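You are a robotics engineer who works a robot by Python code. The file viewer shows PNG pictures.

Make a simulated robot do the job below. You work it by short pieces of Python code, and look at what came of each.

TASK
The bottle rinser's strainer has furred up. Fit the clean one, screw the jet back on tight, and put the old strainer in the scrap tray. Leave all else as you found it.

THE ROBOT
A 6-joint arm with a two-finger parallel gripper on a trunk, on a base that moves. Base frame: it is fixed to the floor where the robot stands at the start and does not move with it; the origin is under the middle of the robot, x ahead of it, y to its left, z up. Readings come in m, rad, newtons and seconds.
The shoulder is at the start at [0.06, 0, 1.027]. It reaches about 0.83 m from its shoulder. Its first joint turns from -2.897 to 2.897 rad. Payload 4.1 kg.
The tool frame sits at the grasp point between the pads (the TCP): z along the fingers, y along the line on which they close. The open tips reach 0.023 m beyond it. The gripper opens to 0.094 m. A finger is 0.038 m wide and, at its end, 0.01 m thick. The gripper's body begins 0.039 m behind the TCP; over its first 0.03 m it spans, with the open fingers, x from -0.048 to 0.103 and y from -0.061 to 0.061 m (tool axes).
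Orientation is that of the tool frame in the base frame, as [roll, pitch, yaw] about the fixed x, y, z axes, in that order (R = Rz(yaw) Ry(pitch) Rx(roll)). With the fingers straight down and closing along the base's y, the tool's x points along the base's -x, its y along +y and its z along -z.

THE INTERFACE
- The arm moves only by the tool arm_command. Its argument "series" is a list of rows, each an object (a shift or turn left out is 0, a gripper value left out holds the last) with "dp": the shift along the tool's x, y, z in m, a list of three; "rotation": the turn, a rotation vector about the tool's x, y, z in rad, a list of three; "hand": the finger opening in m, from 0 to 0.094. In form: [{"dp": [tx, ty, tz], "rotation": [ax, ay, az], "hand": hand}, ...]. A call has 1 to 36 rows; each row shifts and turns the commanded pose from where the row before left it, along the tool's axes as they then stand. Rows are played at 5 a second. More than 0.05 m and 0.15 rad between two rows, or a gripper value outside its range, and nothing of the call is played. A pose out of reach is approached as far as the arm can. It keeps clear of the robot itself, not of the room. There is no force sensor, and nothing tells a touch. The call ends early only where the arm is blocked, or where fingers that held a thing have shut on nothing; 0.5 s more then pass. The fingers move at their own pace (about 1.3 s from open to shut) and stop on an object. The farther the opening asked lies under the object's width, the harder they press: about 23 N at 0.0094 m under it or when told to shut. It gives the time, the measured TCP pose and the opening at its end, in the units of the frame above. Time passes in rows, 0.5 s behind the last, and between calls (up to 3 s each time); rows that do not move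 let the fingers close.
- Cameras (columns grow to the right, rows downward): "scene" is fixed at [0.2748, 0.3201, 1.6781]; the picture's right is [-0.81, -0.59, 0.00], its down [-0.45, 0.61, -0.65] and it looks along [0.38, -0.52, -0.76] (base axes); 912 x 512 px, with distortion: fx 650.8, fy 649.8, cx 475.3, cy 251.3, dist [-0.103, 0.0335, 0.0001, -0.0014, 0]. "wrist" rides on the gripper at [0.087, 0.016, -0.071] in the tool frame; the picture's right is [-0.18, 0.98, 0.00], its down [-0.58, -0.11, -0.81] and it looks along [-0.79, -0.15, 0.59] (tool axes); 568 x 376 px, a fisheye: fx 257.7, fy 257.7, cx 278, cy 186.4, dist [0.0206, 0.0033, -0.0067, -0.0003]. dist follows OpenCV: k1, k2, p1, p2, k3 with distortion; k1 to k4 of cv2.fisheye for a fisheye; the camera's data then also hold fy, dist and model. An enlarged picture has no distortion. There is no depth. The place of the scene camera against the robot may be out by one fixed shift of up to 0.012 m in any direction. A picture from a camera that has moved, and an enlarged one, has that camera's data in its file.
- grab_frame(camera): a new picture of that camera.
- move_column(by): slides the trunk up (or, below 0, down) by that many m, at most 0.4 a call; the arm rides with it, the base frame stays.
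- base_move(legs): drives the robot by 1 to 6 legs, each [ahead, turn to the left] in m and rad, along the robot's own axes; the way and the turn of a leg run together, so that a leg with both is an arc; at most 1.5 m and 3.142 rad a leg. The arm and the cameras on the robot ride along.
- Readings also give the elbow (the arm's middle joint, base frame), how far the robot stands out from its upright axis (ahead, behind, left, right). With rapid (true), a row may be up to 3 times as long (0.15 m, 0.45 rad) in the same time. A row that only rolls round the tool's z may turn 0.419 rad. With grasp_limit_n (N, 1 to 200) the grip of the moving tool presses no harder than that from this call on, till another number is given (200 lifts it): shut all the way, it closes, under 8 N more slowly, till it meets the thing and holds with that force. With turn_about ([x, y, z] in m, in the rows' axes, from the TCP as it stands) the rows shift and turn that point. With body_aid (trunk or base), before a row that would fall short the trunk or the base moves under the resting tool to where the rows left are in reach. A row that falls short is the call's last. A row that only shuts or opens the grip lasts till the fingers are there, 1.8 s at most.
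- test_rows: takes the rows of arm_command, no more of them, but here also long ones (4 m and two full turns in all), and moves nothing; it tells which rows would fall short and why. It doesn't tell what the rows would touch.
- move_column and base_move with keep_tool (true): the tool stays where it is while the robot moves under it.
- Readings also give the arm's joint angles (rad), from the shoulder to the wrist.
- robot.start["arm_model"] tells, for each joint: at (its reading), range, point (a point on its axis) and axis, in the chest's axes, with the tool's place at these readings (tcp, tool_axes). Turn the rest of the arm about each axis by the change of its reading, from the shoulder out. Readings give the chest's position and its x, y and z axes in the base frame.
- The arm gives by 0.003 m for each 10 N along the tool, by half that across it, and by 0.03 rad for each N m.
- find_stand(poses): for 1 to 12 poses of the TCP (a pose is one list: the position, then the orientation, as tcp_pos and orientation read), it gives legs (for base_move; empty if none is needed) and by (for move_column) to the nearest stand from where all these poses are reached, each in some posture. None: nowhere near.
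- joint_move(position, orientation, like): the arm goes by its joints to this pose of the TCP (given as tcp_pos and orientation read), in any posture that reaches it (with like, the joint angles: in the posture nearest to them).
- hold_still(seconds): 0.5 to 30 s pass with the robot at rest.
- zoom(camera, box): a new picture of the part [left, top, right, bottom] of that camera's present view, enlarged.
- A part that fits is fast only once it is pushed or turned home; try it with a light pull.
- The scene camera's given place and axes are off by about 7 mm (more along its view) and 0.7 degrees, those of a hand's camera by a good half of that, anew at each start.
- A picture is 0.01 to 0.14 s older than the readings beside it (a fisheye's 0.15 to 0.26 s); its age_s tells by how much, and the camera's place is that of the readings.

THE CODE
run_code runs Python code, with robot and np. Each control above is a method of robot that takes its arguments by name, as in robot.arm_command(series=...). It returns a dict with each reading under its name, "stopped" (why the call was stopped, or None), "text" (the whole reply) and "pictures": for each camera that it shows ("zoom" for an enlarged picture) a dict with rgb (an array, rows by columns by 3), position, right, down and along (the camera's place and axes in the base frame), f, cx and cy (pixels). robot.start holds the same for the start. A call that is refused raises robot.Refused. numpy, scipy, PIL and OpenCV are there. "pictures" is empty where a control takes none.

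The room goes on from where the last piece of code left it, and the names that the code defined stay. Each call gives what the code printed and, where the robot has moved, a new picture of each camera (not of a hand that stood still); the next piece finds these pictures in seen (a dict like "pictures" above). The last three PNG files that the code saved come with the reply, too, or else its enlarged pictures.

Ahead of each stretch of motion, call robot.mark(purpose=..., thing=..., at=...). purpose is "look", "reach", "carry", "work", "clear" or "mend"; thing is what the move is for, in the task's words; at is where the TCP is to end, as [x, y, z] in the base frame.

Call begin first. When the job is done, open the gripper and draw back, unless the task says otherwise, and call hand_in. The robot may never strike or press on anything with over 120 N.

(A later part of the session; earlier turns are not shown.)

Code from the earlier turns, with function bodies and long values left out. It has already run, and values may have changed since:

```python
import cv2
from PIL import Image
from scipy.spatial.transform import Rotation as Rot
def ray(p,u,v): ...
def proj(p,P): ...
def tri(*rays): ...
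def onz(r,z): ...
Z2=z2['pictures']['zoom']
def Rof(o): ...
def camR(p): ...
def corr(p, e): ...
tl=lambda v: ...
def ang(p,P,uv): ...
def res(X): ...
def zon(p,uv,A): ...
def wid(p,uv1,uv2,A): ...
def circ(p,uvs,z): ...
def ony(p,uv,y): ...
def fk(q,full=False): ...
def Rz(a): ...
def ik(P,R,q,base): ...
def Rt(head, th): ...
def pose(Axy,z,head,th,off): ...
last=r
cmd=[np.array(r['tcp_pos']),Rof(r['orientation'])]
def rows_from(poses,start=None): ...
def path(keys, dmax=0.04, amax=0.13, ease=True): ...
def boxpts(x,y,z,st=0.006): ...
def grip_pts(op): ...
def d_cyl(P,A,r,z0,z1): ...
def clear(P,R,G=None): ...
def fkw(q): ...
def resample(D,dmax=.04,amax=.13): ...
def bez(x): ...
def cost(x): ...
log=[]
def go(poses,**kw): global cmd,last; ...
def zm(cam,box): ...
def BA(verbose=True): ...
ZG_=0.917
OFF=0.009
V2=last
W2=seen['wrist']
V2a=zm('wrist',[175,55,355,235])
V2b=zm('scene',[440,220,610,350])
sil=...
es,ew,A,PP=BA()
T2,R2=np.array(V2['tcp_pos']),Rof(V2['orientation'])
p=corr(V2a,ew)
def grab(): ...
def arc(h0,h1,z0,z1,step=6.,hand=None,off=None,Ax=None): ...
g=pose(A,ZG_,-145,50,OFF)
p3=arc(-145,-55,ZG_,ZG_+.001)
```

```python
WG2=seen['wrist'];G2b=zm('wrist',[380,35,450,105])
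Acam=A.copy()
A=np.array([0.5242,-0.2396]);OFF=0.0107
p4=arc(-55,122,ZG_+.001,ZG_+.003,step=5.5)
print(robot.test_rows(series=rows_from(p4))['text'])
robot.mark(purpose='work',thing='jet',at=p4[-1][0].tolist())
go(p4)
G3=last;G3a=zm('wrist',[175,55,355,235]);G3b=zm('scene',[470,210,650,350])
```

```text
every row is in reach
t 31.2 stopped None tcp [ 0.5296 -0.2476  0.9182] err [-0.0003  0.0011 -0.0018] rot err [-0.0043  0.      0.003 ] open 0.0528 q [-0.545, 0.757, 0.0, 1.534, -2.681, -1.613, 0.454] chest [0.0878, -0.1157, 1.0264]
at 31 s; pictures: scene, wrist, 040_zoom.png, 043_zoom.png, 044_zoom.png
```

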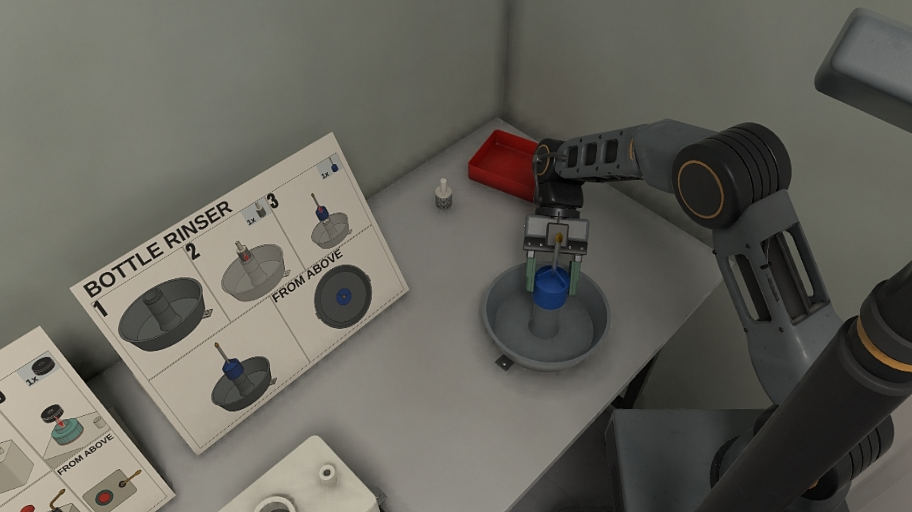

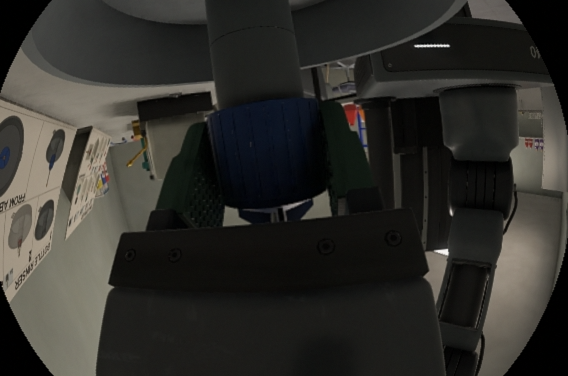

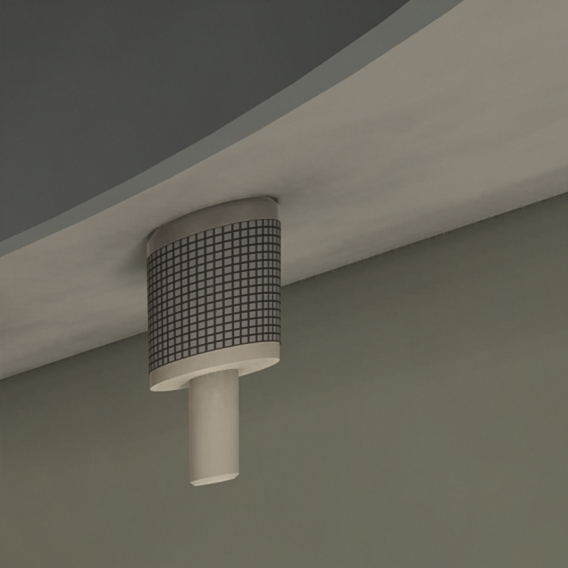

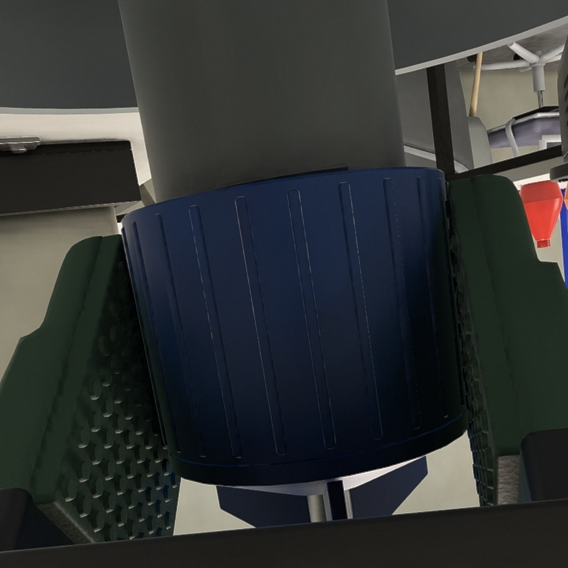

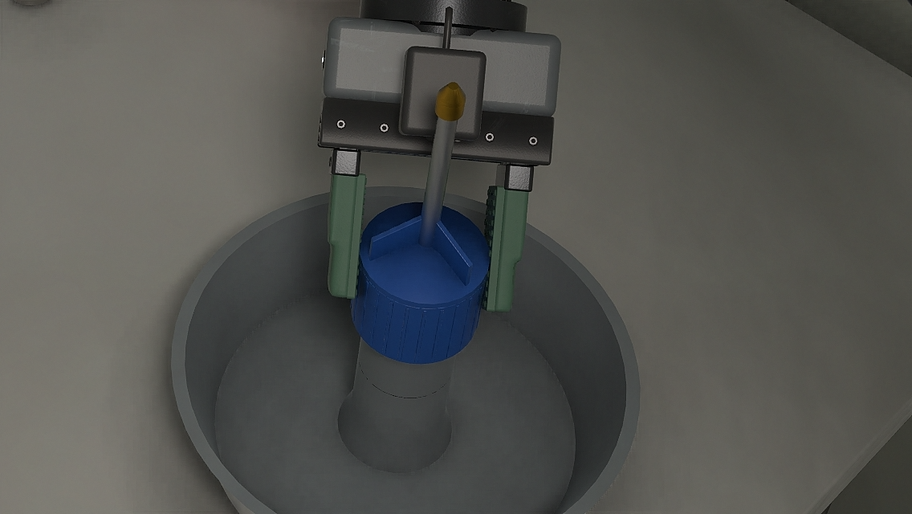

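```python
WG3=seen['wrist']
def gold(p):
    im=p['rgb'].astype(float);m=(im[...,0]>im[...,2]*2.0+8)&(im[...,1]>im[...,2]*1.6+5)&(im[...,1]>.5*im[...,0])
    n,l,st,c=cv2.connectedComponentsWithStats(m.astype(np.uint8));i=1+np.argmax(st[1:,4]);return c[i],st[i]
for p in (Z2,G3b):
    c,st=gold(p);print(c,st,zon(corr(p,es),c,Acam))
def side(p,Ax,z0=.83,z1=.95,sc=5000,w=.04,depth=0.,e=None):
    # rectified upright view on the vertical plane through the axis (shifted toward the camera by depth)
    p=corr(p,ew if e is None else e);d=np.array([*Ax,0])-np.array([*p['position'][:2],0]);d/=np.linalg.norm(d);rt=np.array([d[1],-d[0],0])
    U,Z=np.meshgrid(np.arange(-w,w,1/sc),np.arange(z1,z0,-1/sc))
    P=np.array([*Ax,0])-d*depth+U[...,None]*rt+Z[...,None]*np.array([0,0,1.])
    uv=proj(p,P.reshape(-1,3)).reshape(*U.shape,2).astype(np.float32)
    im=cv2.remap(p['rgb'],uv[...,0],uv[...,1],cv2.INTER_CUBIC)
    im=(255*(im/255.)**.6).astype(np.uint8)
    for z in np.arange(np.ceil(z0*100)/100,z1,.01):
        y=int(round((z1-z)*sc));cv2.line(im,(0,y),(25,y),(255,255,0),1);cv2.putText(im,'%.2f'%z,(26,y+4),0,.4,(255,255,0),1)
    x=int(w*sc);im[::8,x]=(255,0,0)
    return im
Image.fromarray(np.hstack([side(p,Acam,depth=.021) for p in (W2,WG2,WG3)])).save('a.png')
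```

```text
[482.298   60.8019] [470  44  26  33 641] [ 0.5248 -0.2388  1.0202]
[449.938  102.5173] [436  83  29  38 839] [ 0.5248 -0.2388  1.0225]
at 31 s; pictures: a.png
```

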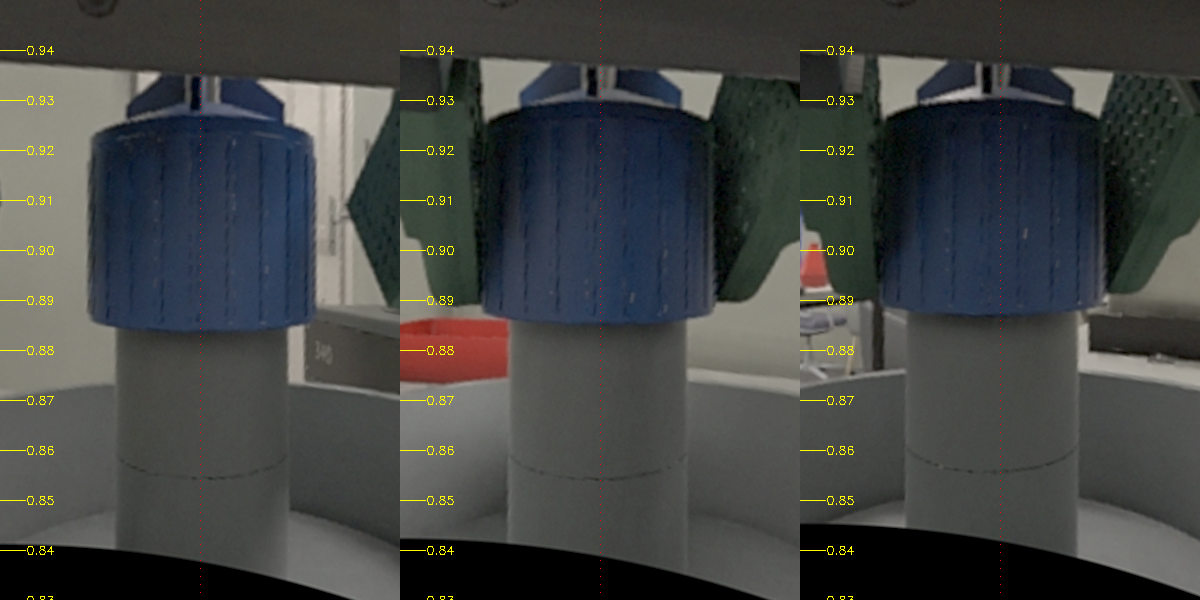

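```python
def tipz(box=[530,205,590,265]):
    p=zm('scene',box);c,st=gold(p);o,d=ray(corr(p,es),*c);return zon(corr(p,es),c,Acam),st[4]
print(tipz())
g=pose(A,ZG_+.0055,122,50,OFF)
robot.mark(purpose='work',thing='jet',at=g[0].tolist())
go([g])
print(tipz())
```

```text
(array([ 0.5247, -0.2389,  1.0223]), np.int32(4714))
t 31.5 stopped None tcp [ 0.5296 -0.2476  0.9182] err [-0.0003  0.0011 -0.0043] rot err [-0.0052 -0.0005  0.    ] open 0.0528 q [-0.546, 0.754, 0.0, 1.538, -2.683, -1.611, 0.454] chest [0.0883, -0.1165, 1.027]
(array([ 0.5247, -0.2389,  1.0223]), np.int32(4702))
at 32 s; pictures: scene, wrist, 046_zoom.png, 048_zoom.png
```

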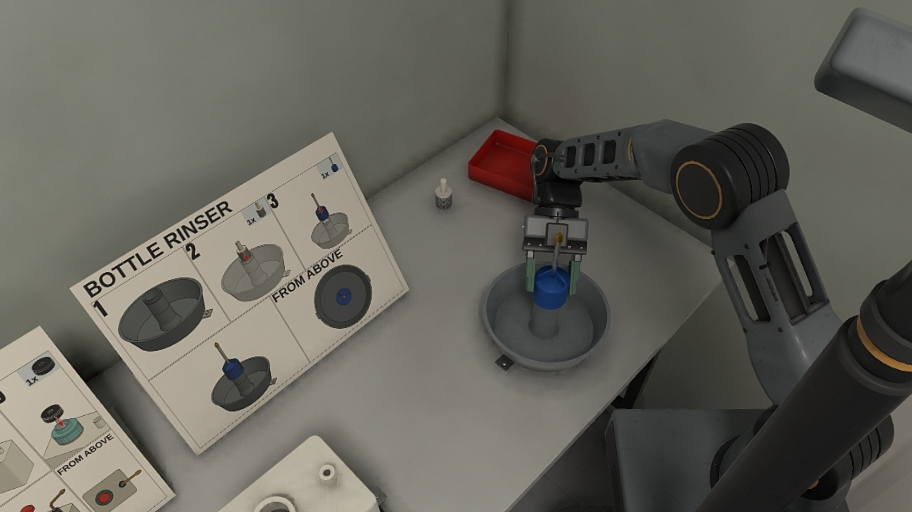

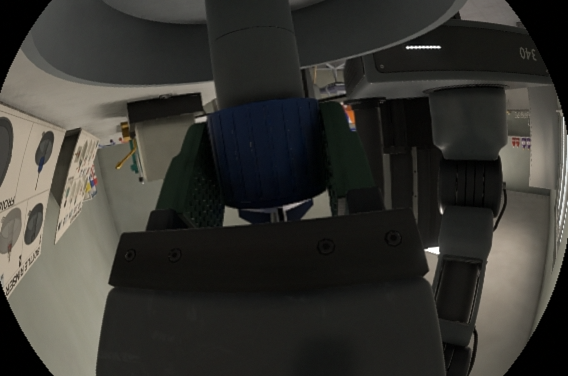

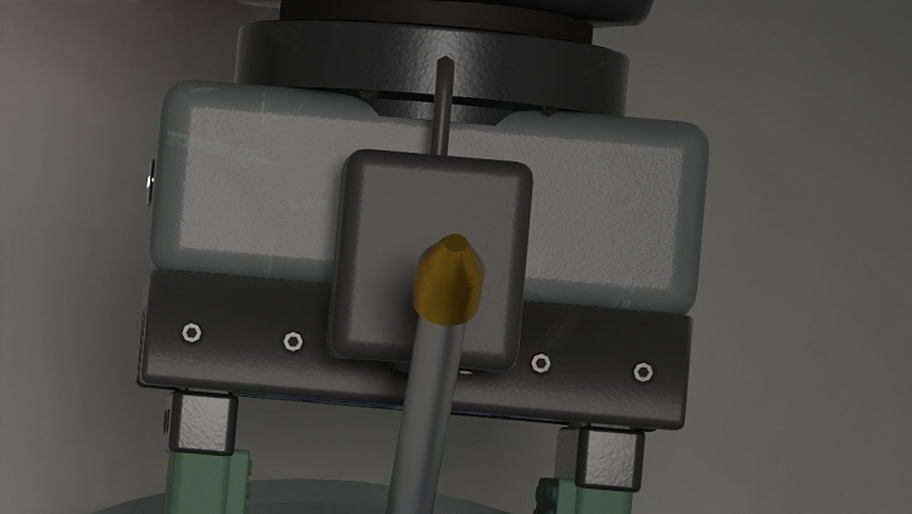

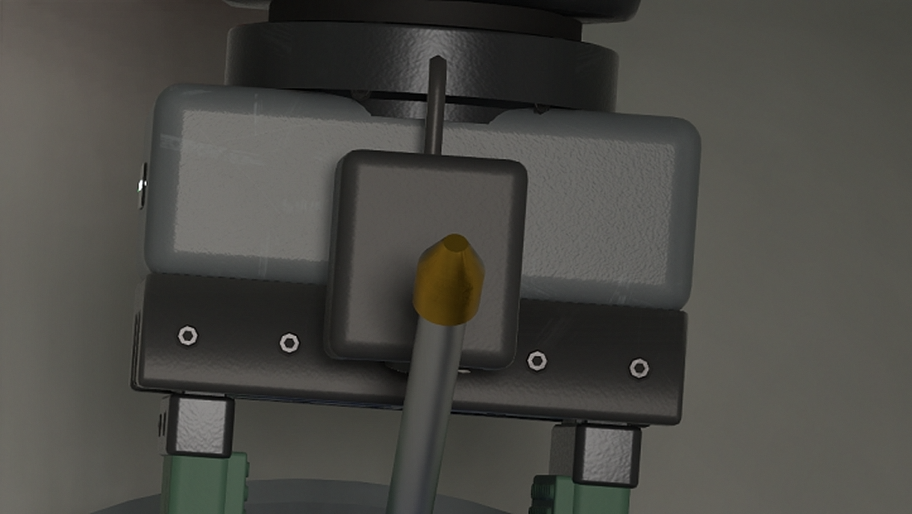

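```python
def rest():
    global last
    last=robot.hold_still(seconds=0.5)
    P,R=np.array(last['tcp_pos']),Rof(last['orientation'])
    print('rest t',last['t'],'tcp',P,'err',P-cmd[0],'rot err',Rot.from_matrix(R@cmd[1].T).as_rotvec(),'open',last['opening']);return last
G4=rest();print(tipz());G4w=grab();G4a=zm('wrist',[175,15,355,195])
```

```text
rest t 32.0 tcp [ 0.5296 -0.2476  0.9182] err [-0.0003  0.0011 -0.0043] rot err [-0.0052 -0.0005  0.    ] open 0.0528
(array([ 0.5247, -0.2389,  1.0222]), np.int32(4702))
at 32 s; pictures: scene, wrist, 051_zoom.png, 053_zoom.png
```

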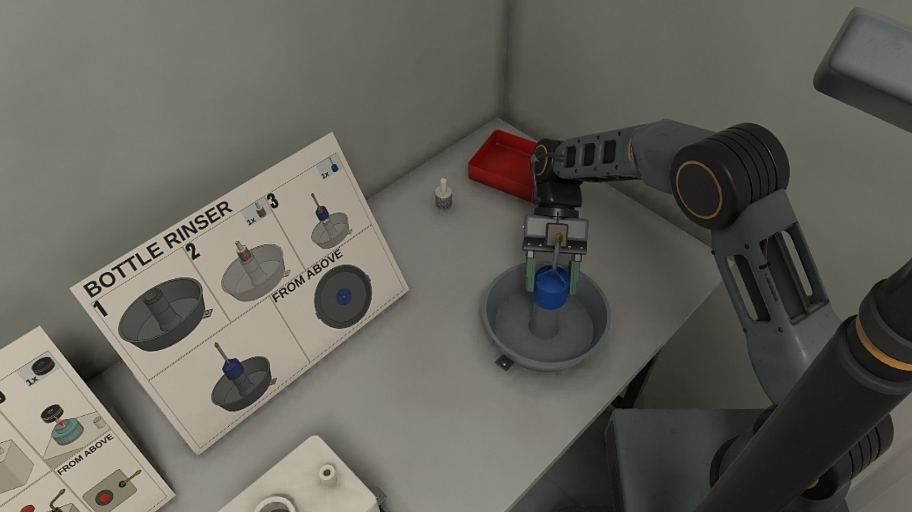

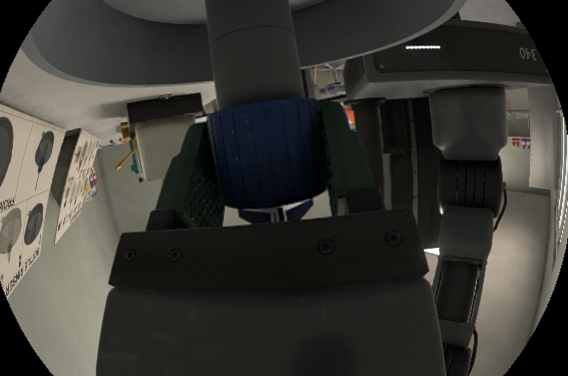

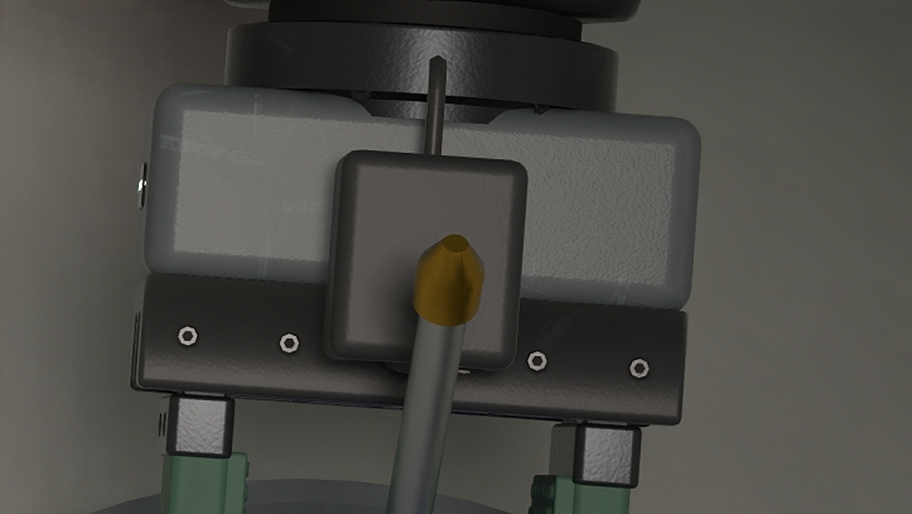

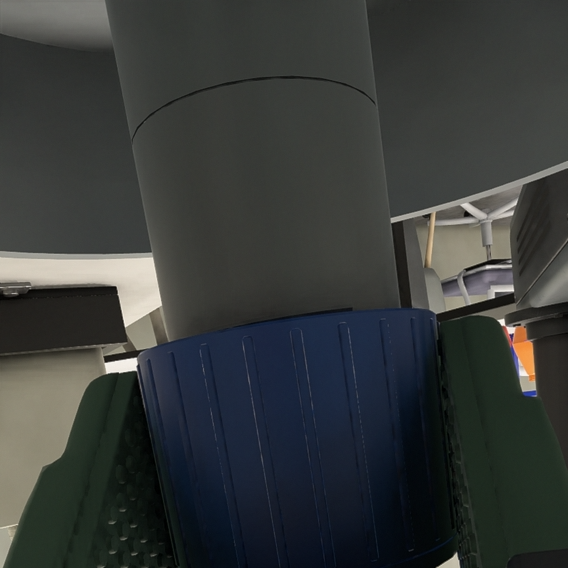

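```python
PITCH=0.003
z2_=ZG_+.0022
g=pose(A,z2_+.0005,122,50,OFF)
robot.mark(purpose='reach',thing='jet',at=pose(A,z2_,-145,50,OFF)[0].tolist())
go([(*g,None),(*g,0.072)])
ok=go(arc(122,-145,z2_+.0005,z2_,step=8.))
V5=rest();V5w=grab();V5a=zm('wrist',[175,55,355,235]);print(tipz())
```

```text
t 33.9 stopped None tcp [ 0.5297 -0.2487  0.9204] err [-0.0002 -0.      0.0007] rot err [-0.0004 -0.0007  0.0028] open 0.0717 q [-0.545, 0.759, 0.0, 1.529, -2.681, -1.618, 0.452] chest [0.0863, -0.1165, 1.0254]
t 41.3 stopped None tcp [ 0.5339 -0.2322  0.9209] err [0.0009 0.0013 0.0017] rot err [-0.0009 -0.0051  0.0014] open 0.0717 q [-0.955, 0.766, 0.0, 1.511, 2.698, -1.634, -0.438] chest [0.0862, -0.1164, 1.0254]
rest t 41.8 tcp [ 0.5341 -0.2319  0.9206] err [0.0011 0.0016 0.0014] rot err [ 0.0002 -0.0031  0.0041] open 0.0717
(array([ 0.5239, -0.2392,  1.0406]), np.int32(1194))
at 42 s; pictures: scene, wrist, 059_zoom.png, 060_zoom.png
```

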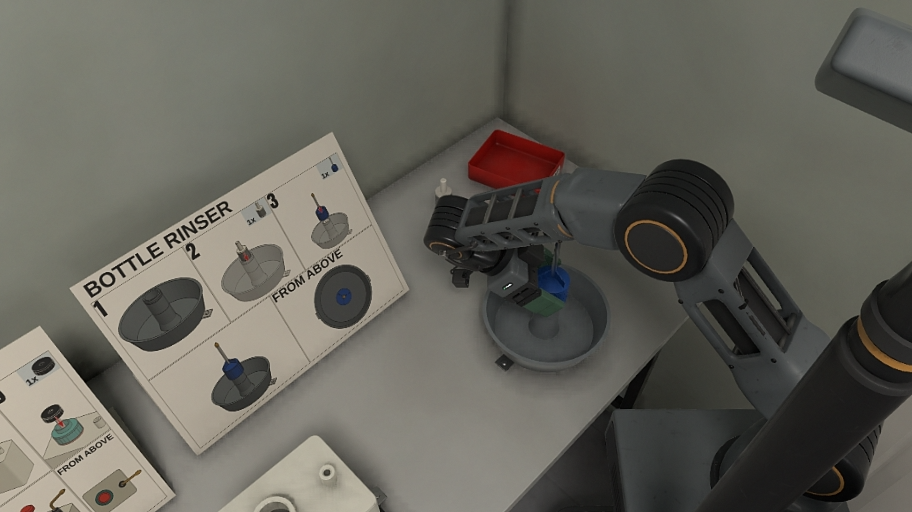

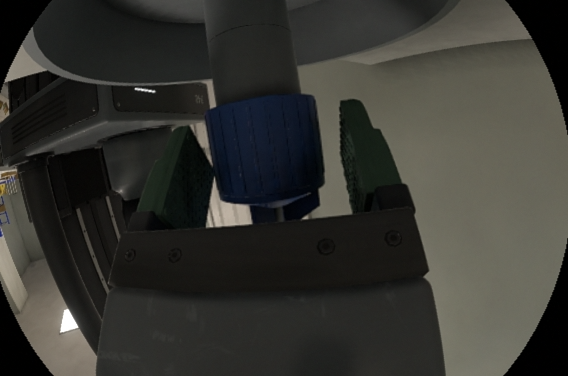

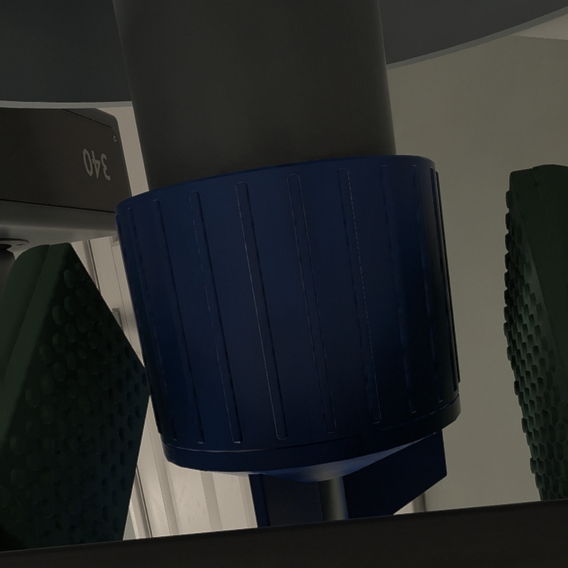

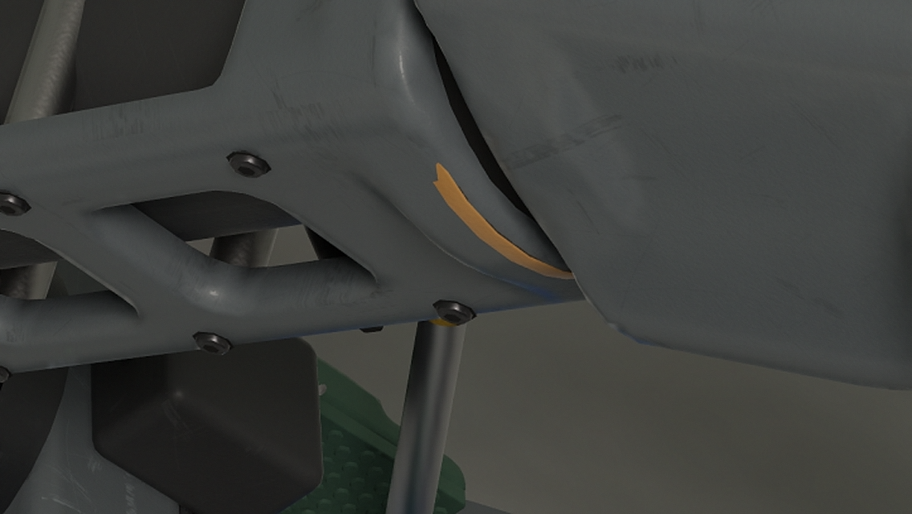

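```python
robot.mark(purpose='work',thing='jet',at=pose(A,z2_+.004,122,50,OFF)[0].tolist())
go([(*cmd,0.0)])
BIAS=.002
zc_=lambda hd:z2_+PITCH*(hd+145)/360+BIAS
go(arc(-145,-40,z2_,zc_(-40)))
G6=rest();G6w=grab();G6b=zm('wrist',[290,30,380,120]);G6a=zm('wrist',[175,15,355,195])
print(tipz(),'expected if on thread',1.0222+PITCH*105/360)
```

```text
t 43.2 stopped None tcp [ 0.5334 -0.2313  0.9212] err [0.0004 0.0022 0.002 ] rot err [-0.0004 -0.0023  0.0021] open 0.0528 q [-0.956, 0.766, 0.0, 1.511, 2.702, -1.635, -0.436] chest [0.0861, -0.1161, 1.0254]
t 47.3 stopped None tcp [ 0.5138 -0.2306  0.9221] err [-0.0022  0.0021  0.    ] rot err [ 0.0052  0.0056 -0.002 ] open 0.0528 q [-1.009, 0.23, 0.0, 2.449, 1.213, -0.6, -0.581] chest [0.0863, -0.1162, 1.0253]
rest t 47.8 tcp [ 0.5138 -0.2306  0.9221] err [-0.0022  0.0021  0.    ] rot err [ 0.0066  0.0084 -0.0019] open 0.053
(array([ 0.5247, -0.2389,  1.0232]), np.int32(4727)) expected if on thread 1.023075
at 48 s; pictures: scene, wrist, 066_zoom.png, 067_zoom.png, 068_zoom.png
```

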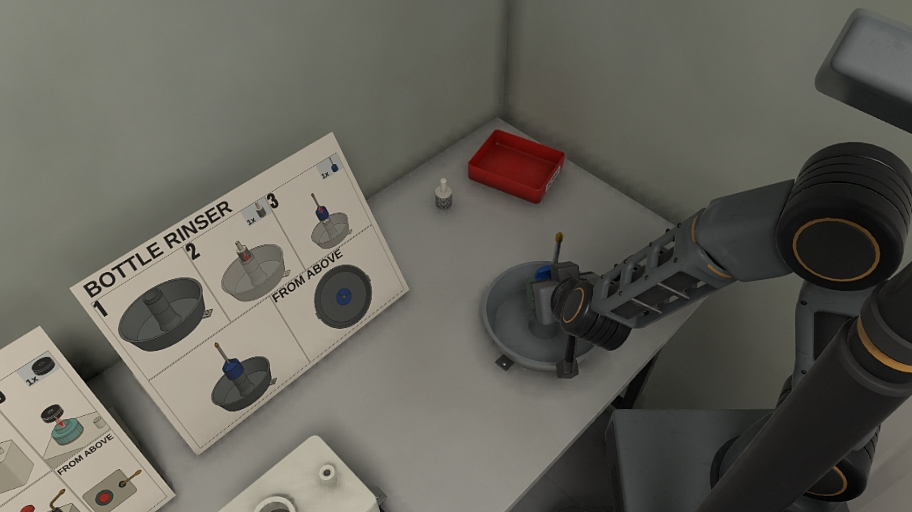

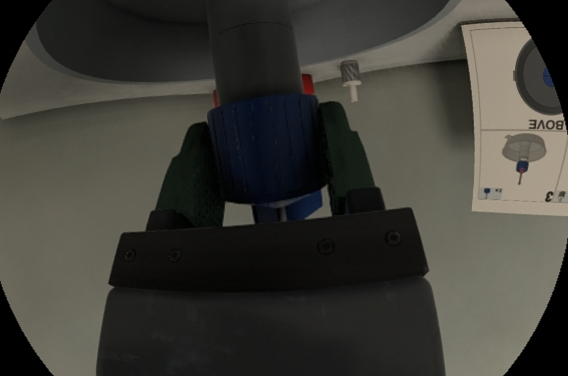

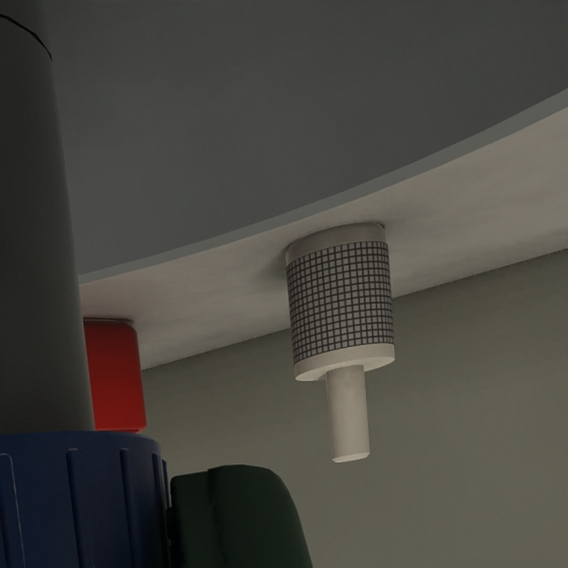

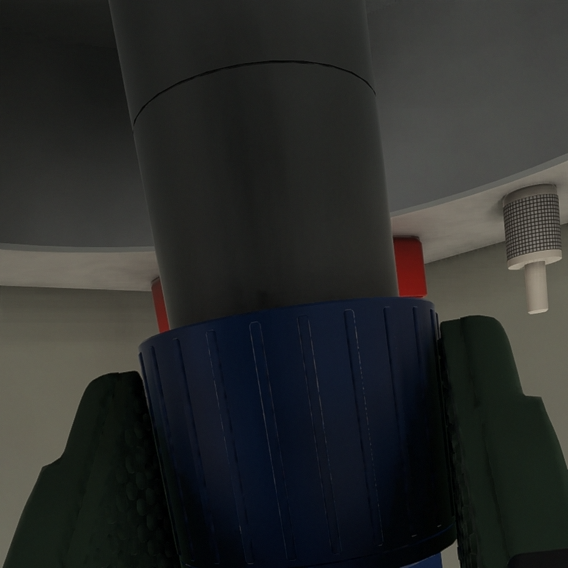

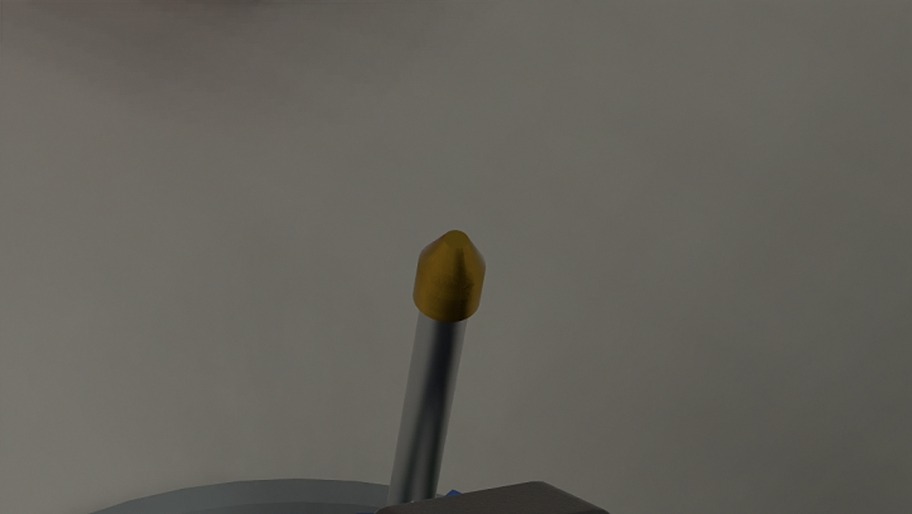

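```python
hd=-40
for h1 in (45,134):
    pp=arc(hd,h1,zc_(hd),zc_(h1),step=5.5)
    t=robot.test_rows(series=rows_from(pp))['text'];print(t)
    if 'every row' not in t or not go(pp): break
    hd=h1;rest();tz=tipz();ex=1.0222+PITCH*(hd+145)/360;print(hd,tz,ex)
    if np.linalg.norm(tz[0]-[.5247,-.2389,ex])>.0008: break
G7=last;G7a=zm('wrist',[175,15,355,195])
```

```text
every row is in reach
t 51.5 stopped None tcp [ 0.5148 -0.2467  0.9223] err [-0.0018  0.0005 -0.0005] rot err [ 0.0016  0.0053 -0.004 ] open 0.0529 q [-0.398, 0.353, 0.0, 2.25, -1.798, -0.862, 0.721] chest [0.0862, -0.1166, 1.0255]
rest t 52.0 tcp [ 0.5149 -0.2467  0.9223] err [-0.0017  0.0005 -0.0005] rot err [ 0.0009  0.006  -0.002 ] open 0.0529
45 (array([ 0.5247, -0.2389,  1.0239]), np.int32(4786)) 1.0237833333333333
every row is in reach
t 56.0 stopped None tcp [ 0.5315 -0.2471  0.9228] err [-0.0001  0.0002 -0.0007] rot err [-0.0025  0.0017 -0.0016] open 0.0529 q [-0.593, 0.796, 0.0, 1.449, -2.793, -1.705, 0.361] chest [0.0867, -0.1166, 1.0253]
rest t 56.5 tcp [ 0.5315 -0.2471  0.9228] err [-0.0001  0.0002 -0.0007] rot err [-0.0025  0.0017 -0.0016] open 0.0529
134 (array([ 0.5246, -0.2389,  1.0246]), np.int32(4725)) 1.024525
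at 56 s; pictures: scene, wrist, 073_zoom.png, 077_zoom.png, 078_zoom.png
```

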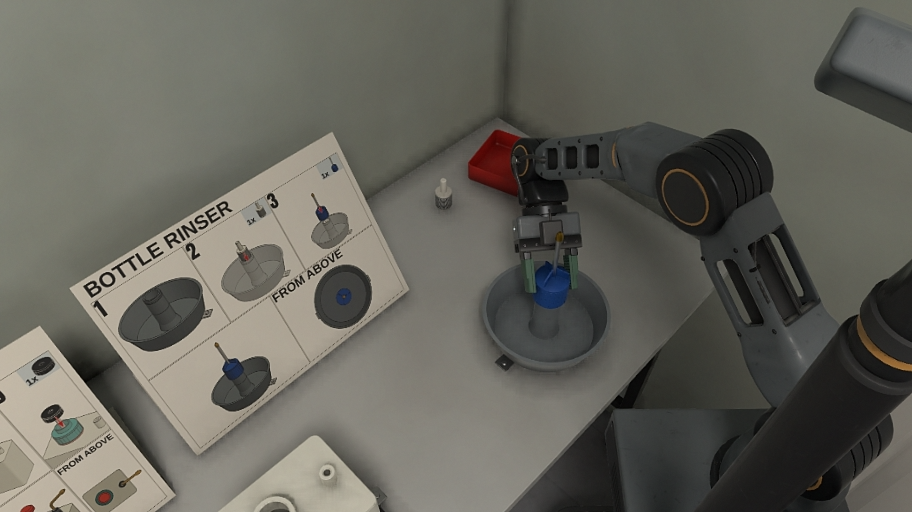

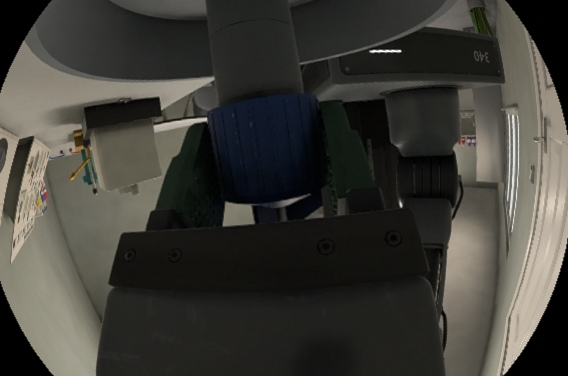

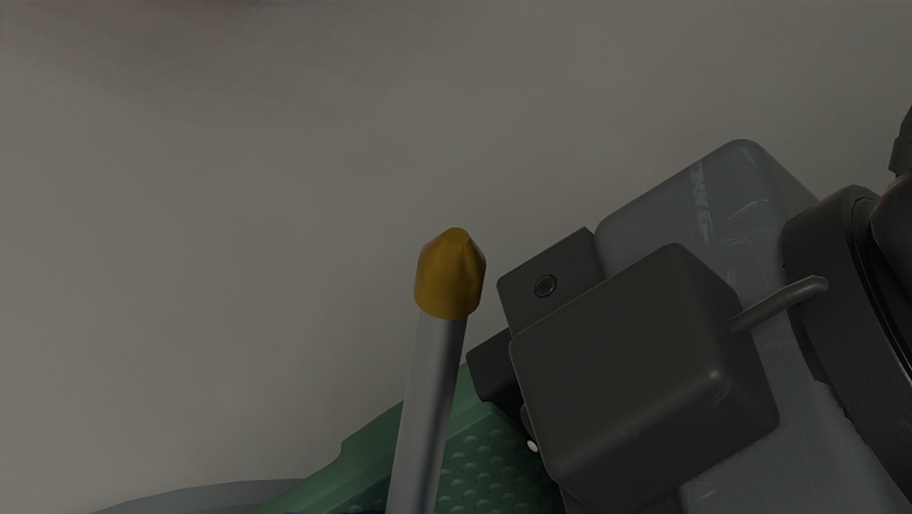

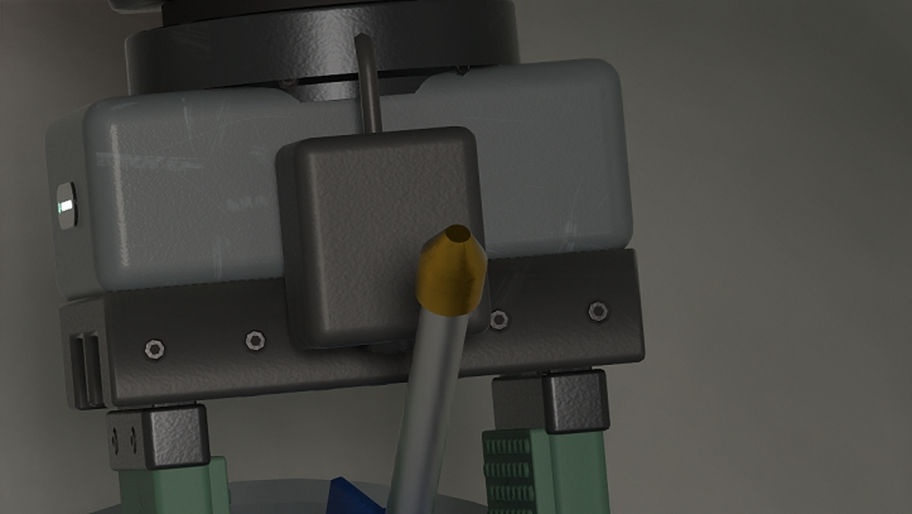

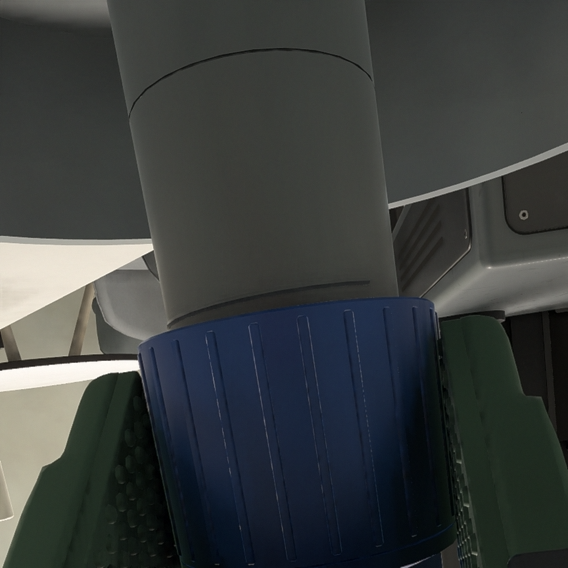

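```python
g=pose(A,zc_(134)+.002,134,50,OFF)
robot.mark(purpose='work',thing='jet',at=g[0].tolist())
go([g]);rest();print(tipz())
```

```text
t 56.8 stopped None tcp [ 0.5315 -0.2471  0.9229] err [-0.0001  0.0002 -0.0026] rot err [-0.0025  0.0017 -0.0016] open 0.0529 q [-0.593, 0.794, 0.0, 1.45, -2.793, -1.705, 0.361] chest [0.0868, -0.1163, 1.0262]
rest t 57.3 tcp [ 0.5315 -0.2471  0.9229] err [-0.0001  0.0002 -0.0026] rot err [-0.0037  0.0014  0.0011] open 0.0529
(array([ 0.5246, -0.2389,  1.0246]), np.int32(4727))
at 57 s; pictures: scene, wrist, 082_zoom.png
```

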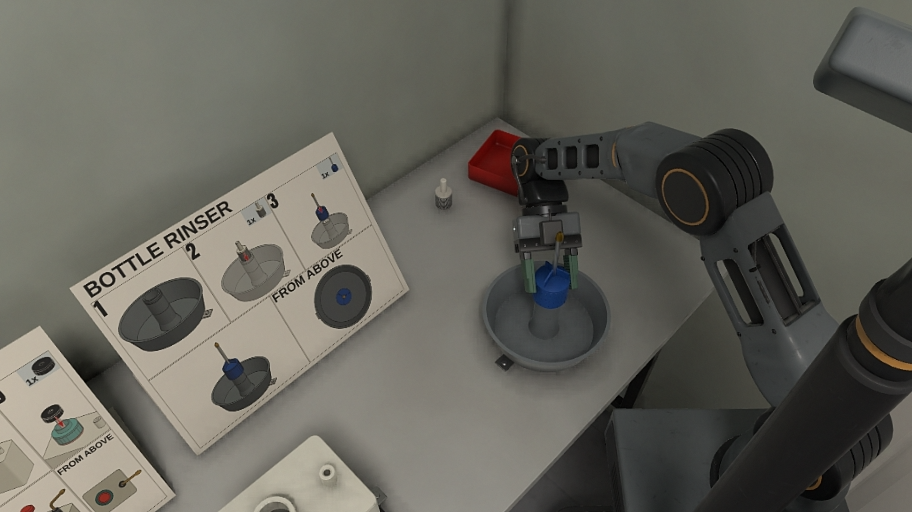

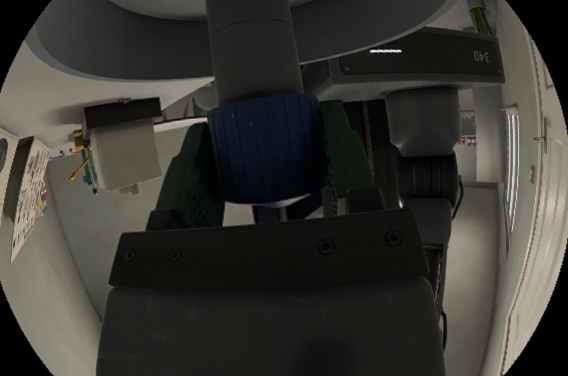

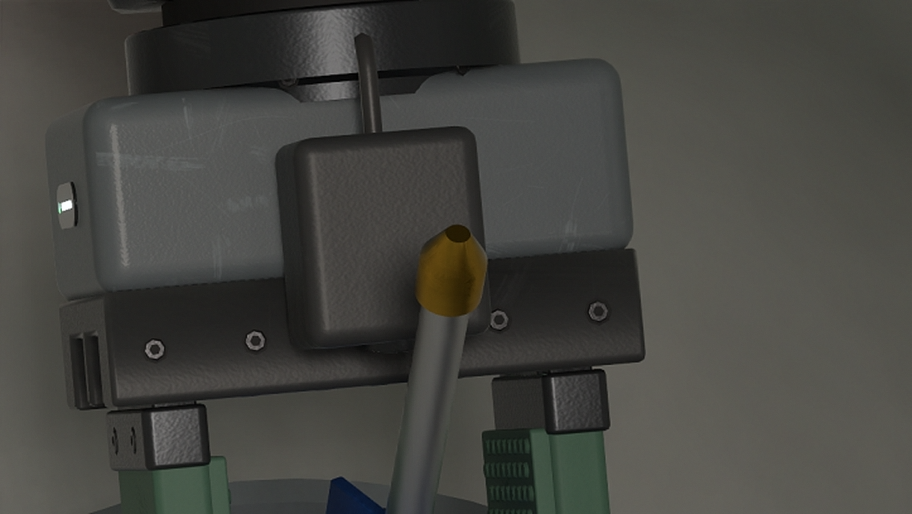

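```python
z3_=ZG_+.005
g=pose(A,z3_,134,50,OFF)
robot.mark(purpose='reach',thing='jet',at=pose(A,z3_,-145,50,OFF)[0].tolist())
go([(*g,None),(*g,0.072)])
ok=go(arc(134,-145,z3_,z3_,step=8.))
V8=rest();V8w=grab();V8a=zm('wrist',[175,55,355,235])
robot.mark(purpose='work',thing='jet',at=pose(A,z3_+.004,40,50,OFF)[0].tolist())
go([(*cmd,0.0)])
BIAS=.003
zc_=lambda hd:z3_+PITCH*(hd+145)/360+(BIAS if hd>-145 else 0)
hd=-145
for h1 in (-40,40):
    pp=arc(hd,h1,zc_(hd),zc_(h1),step=5.5)
    if not go(pp): break
    hd=h1;rest();tz=tipz();ex=1.0246+PITCH*(hd+145)/360;print(hd,tz,ex)
    if np.linalg.norm(tz[0]-[.5247,-.2389,ex])>.0008: break
G8=last;G8a=zm('wrist',[175,15,355,195])
```

```text
t 58.2 stopped None tcp [ 0.5332 -0.246   0.9244] err [0.0016 0.0013 0.0024] rot err [ 0.0031 -0.0056 -0.0035] open 0.0718 q [-0.595, 0.792, 0.0, 1.445, -2.787, -1.707, 0.358] chest [0.0862, -0.1167, 1.0261]
t 65.9 stopped None tcp [ 0.5336 -0.2324  0.9264] err [0.0006 0.0011 0.0044] rot err [-0.0004 -0.0035 -0.0021] open 0.0718 q [-0.956, 0.761, 0.0, 1.503, 2.702, -1.648, -0.44] chest [0.0863, -0.1167, 1.026]
rest t 66.4 tcp [ 0.5334 -0.2327  0.9268] err [0.0004 0.0008 0.0048] rot err [-0.002  -0.0034  0.0014] open 0.0718
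t 67.9 stopped None tcp [ 0.5349 -0.2316  0.9276] err [0.0019 0.0019 0.0056] rot err [ 0.0006 -0.0016 -0.0014] open 0.0529 q [-0.958, 0.761, 0.0, 1.504, 2.704, -1.649, -0.442] chest [0.086, -0.1164, 1.026]
t 72.5 stopped None tcp [ 0.514  -0.2298  0.9258] err [-0.002   0.0029 -0.0001] rot err [ 0.0027  0.0038 -0.0029] open 0.0529 q [-1.012, 0.215, 0.0, 2.447, 1.243, -0.6, -0.611] chest [0.0857, -0.1163, 1.0259]
rest t 73.0 tcp [ 0.514  -0.2298  0.9258] err [-0.002   0.0029 -0.0001] rot err [ 0.0017  0.0046 -0.0034] open 0.0529
-40 (array([ 0.5247, -0.2389,  1.0256]), np.int32(4747)) 1.025475
t 76.5 stopped None tcp [ 0.5132 -0.2473  0.9274] err [-0.0028 -0.0008  0.0009] rot err [-0.0052  0.0109 -0.    ] open 0.0529 q [-0.41, 0.307, 0.0, 2.292, -1.733, -0.81, 0.74] chest [0.0858, -0.1172, 1.026]
rest t 77.0 tcp [ 0.5132 -0.2473  0.9274] err [-0.0028 -0.0008  0.0009] rot err [-0.0052  0.0109 -0.    ] open 0.0529
40 (array([ 0.5247, -0.2389,  1.0262]), np.int32(4796)) 1.0261416666666667
at 77 s; pictures: scene, wrist, 092_zoom.png, 095_zoom.png, 096_zoom.png
```

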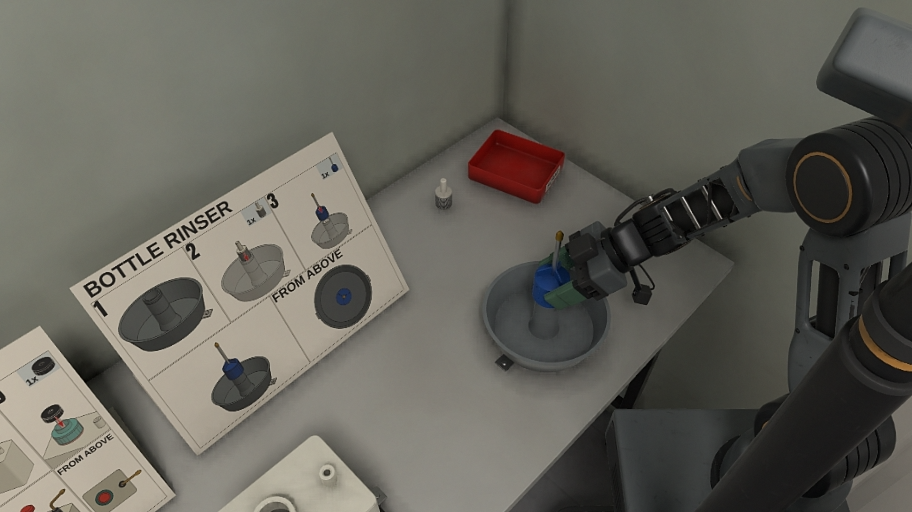

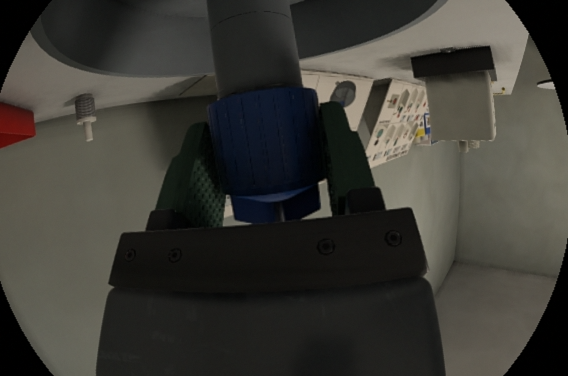

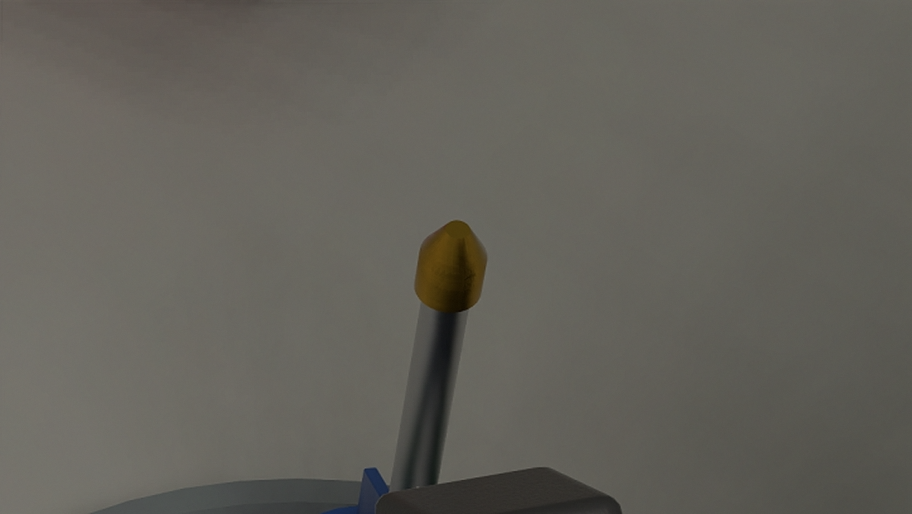

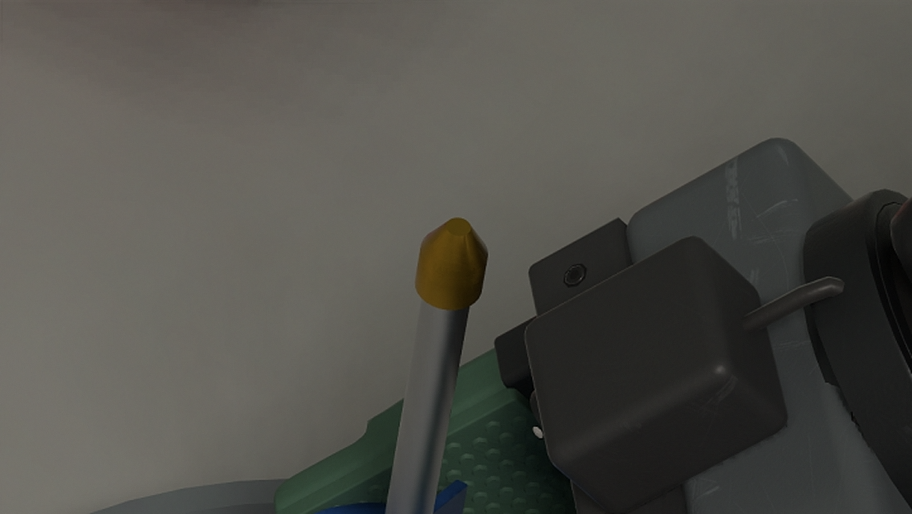

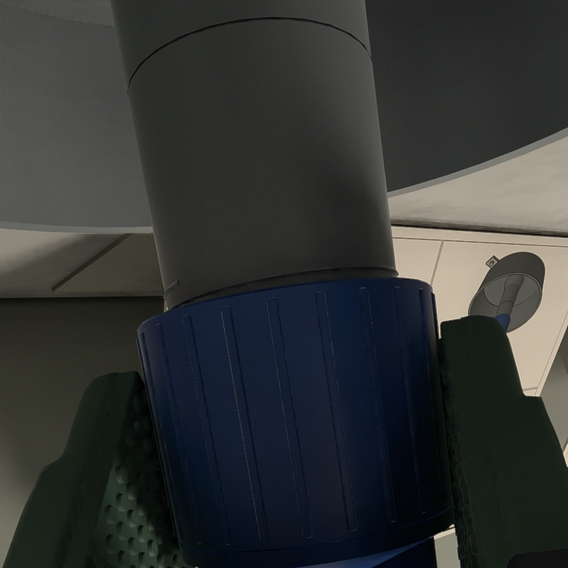

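```python
G8w=grab();G8b=zm('wrist',[45,80,125,160])
Image.fromarray(np.hstack([side(p,Acam,depth=.021,w=.03) for p in (G4w,V5w,G6w,V8w,G8w)])).save('a.png')
print(last['text'])
print(log[-1]['text'])
```

```text
t: 77.0
tcp_pos: [0.5132, -0.2473, 0.9274]
orientation: [3.137, 0.861, -2.447]
opening: 0.0529
joint angles: [-0.408, 0.309, 0.0, 2.292, -1.733, -0.81, 0.74]
elbow: [0.2331, -0.2299, 1.3148]
trunk travel left (down, up): [-0.457, 0.133]
robot x, y, heading: [0.0868, -0.114, -0.935]
stands out: [0.424, 0.262, 0.298, 0.268]
chest position: [0.0857, -0.1172, 1.026]
chest axes: [[0.5934, -0.8049, -0.0001], [0.8049, 0.5934, 0.0005], [-0.0004, -0.0004, 1.0]]
t: 76.5
tcp_pos: [0.5132, -0.2473, 0.9274]
orientation: [3.137, 0.861, -2.447]
opening: 0.0529
joint angles: [-0.41, 0.307, 0.0, 2.292, -1.733, -0.81, 0.74]
elbow: [0.2331, -0.2299, 1.3148]
joints allow a turn about the tool's z of: [2.269, -3.665]
trunk travel left (down, up): [-0.457, 0.133]
robot x, y, heading: [0.0868, -0.114, -0.935]
stands out: [0.424, 0.262, 0.298, 0.268]
chest position: [0.0858, -0.1172, 1.026]
chest axes: [[0.5934, -0.8049, -0.0002], [0.8049, 0.5934, 0.0005], [-0.0003, -0.0005, 1.0]]
at 77 s; pictures: a.png
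```

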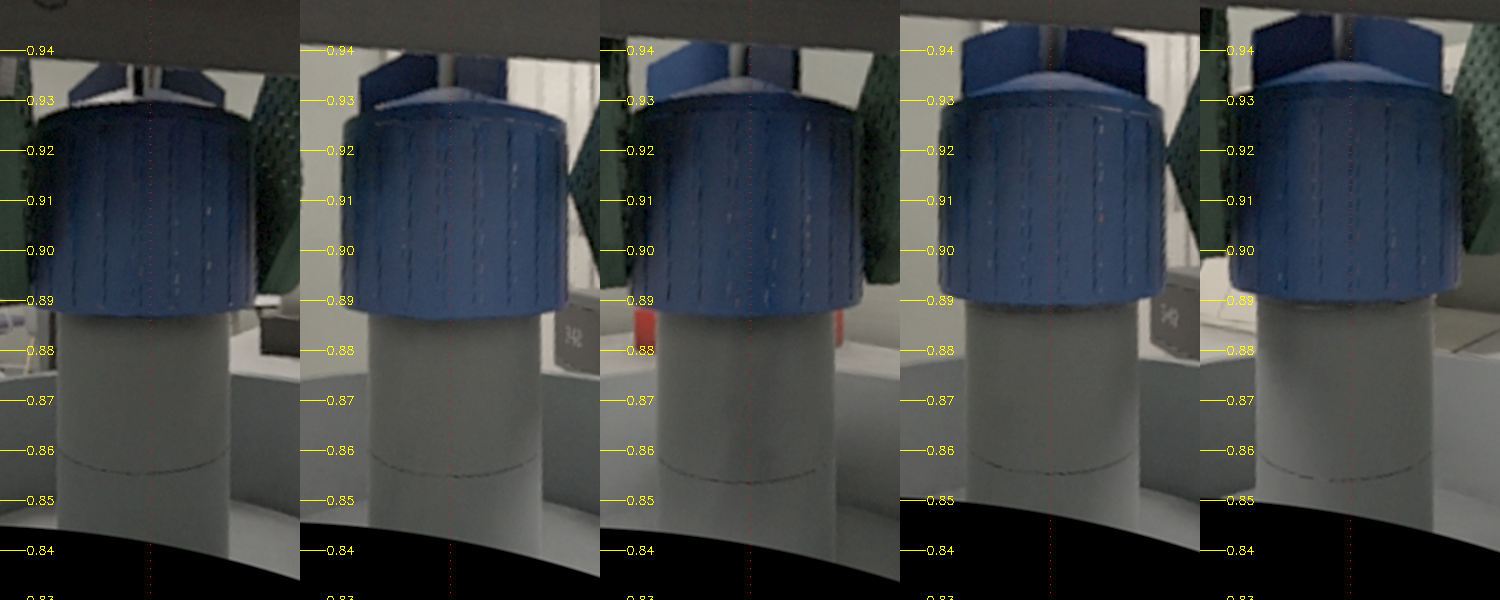

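```python
robot.mark(purpose='work',thing='jet',at=pose(A,zc_(134),134,50,OFF)[0].tolist())
for h1 in (85,134):
    pp=arc(hd,h1,zc_(hd),zc_(h1),step=5.5)
    if not go(pp): break
    hd=h1;rest();tz=tipz();ex=1.0246+PITCH*(hd+145)/360;print(hd,tz,ex)
    if np.linalg.norm(tz[0]-[.5247,-.2389,ex])>.0008: break
G9=last;G9a=zm('wrist',[175,15,355,195]);G9w=grab()
```

```text
t 79.2 stopped None tcp [ 0.5229 -0.2524  0.9287] err [-0.0004 -0.0021  0.0018] rot err [-0.0114  0.004   0.0016] open 0.0529 q [-0.421, 0.559, 0.0, 1.859, -2.339, -1.288, 0.681] chest [0.0859, -0.1199, 1.0273]
rest t 79.7 tcp [ 0.5229 -0.2524  0.9287] err [-0.0004 -0.0021  0.0018] rot err [-0.0115  0.0027  0.    ] open 0.0529
85 (array([ 0.5247, -0.2389,  1.0266]), np.int32(4766)) 1.0265166666666665
t 81.9 stopped None tcp [ 0.5321 -0.2476  0.928 ] err [ 0.0005 -0.0003  0.0007] rot err [-0.0067 -0.0041 -0.0052] open 0.0529 q [-0.593, 0.782, 0.0, 1.449, -2.793, -1.709, 0.367] chest [0.0864, -0.1197, 1.0273]
rest t 82.4 tcp [ 0.5321 -0.2476  0.928 ] err [ 0.0005 -0.0003  0.0007] rot err [-0.0067 -0.0041 -0.0032] open 0.0529
134 (array([ 0.5247, -0.2389,  1.0268]), np.int32(4749)) 1.0269249999999999
at 82 s; pictures: scene, wrist, 102_zoom.png, 105_zoom.png, 106_zoom.png
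```

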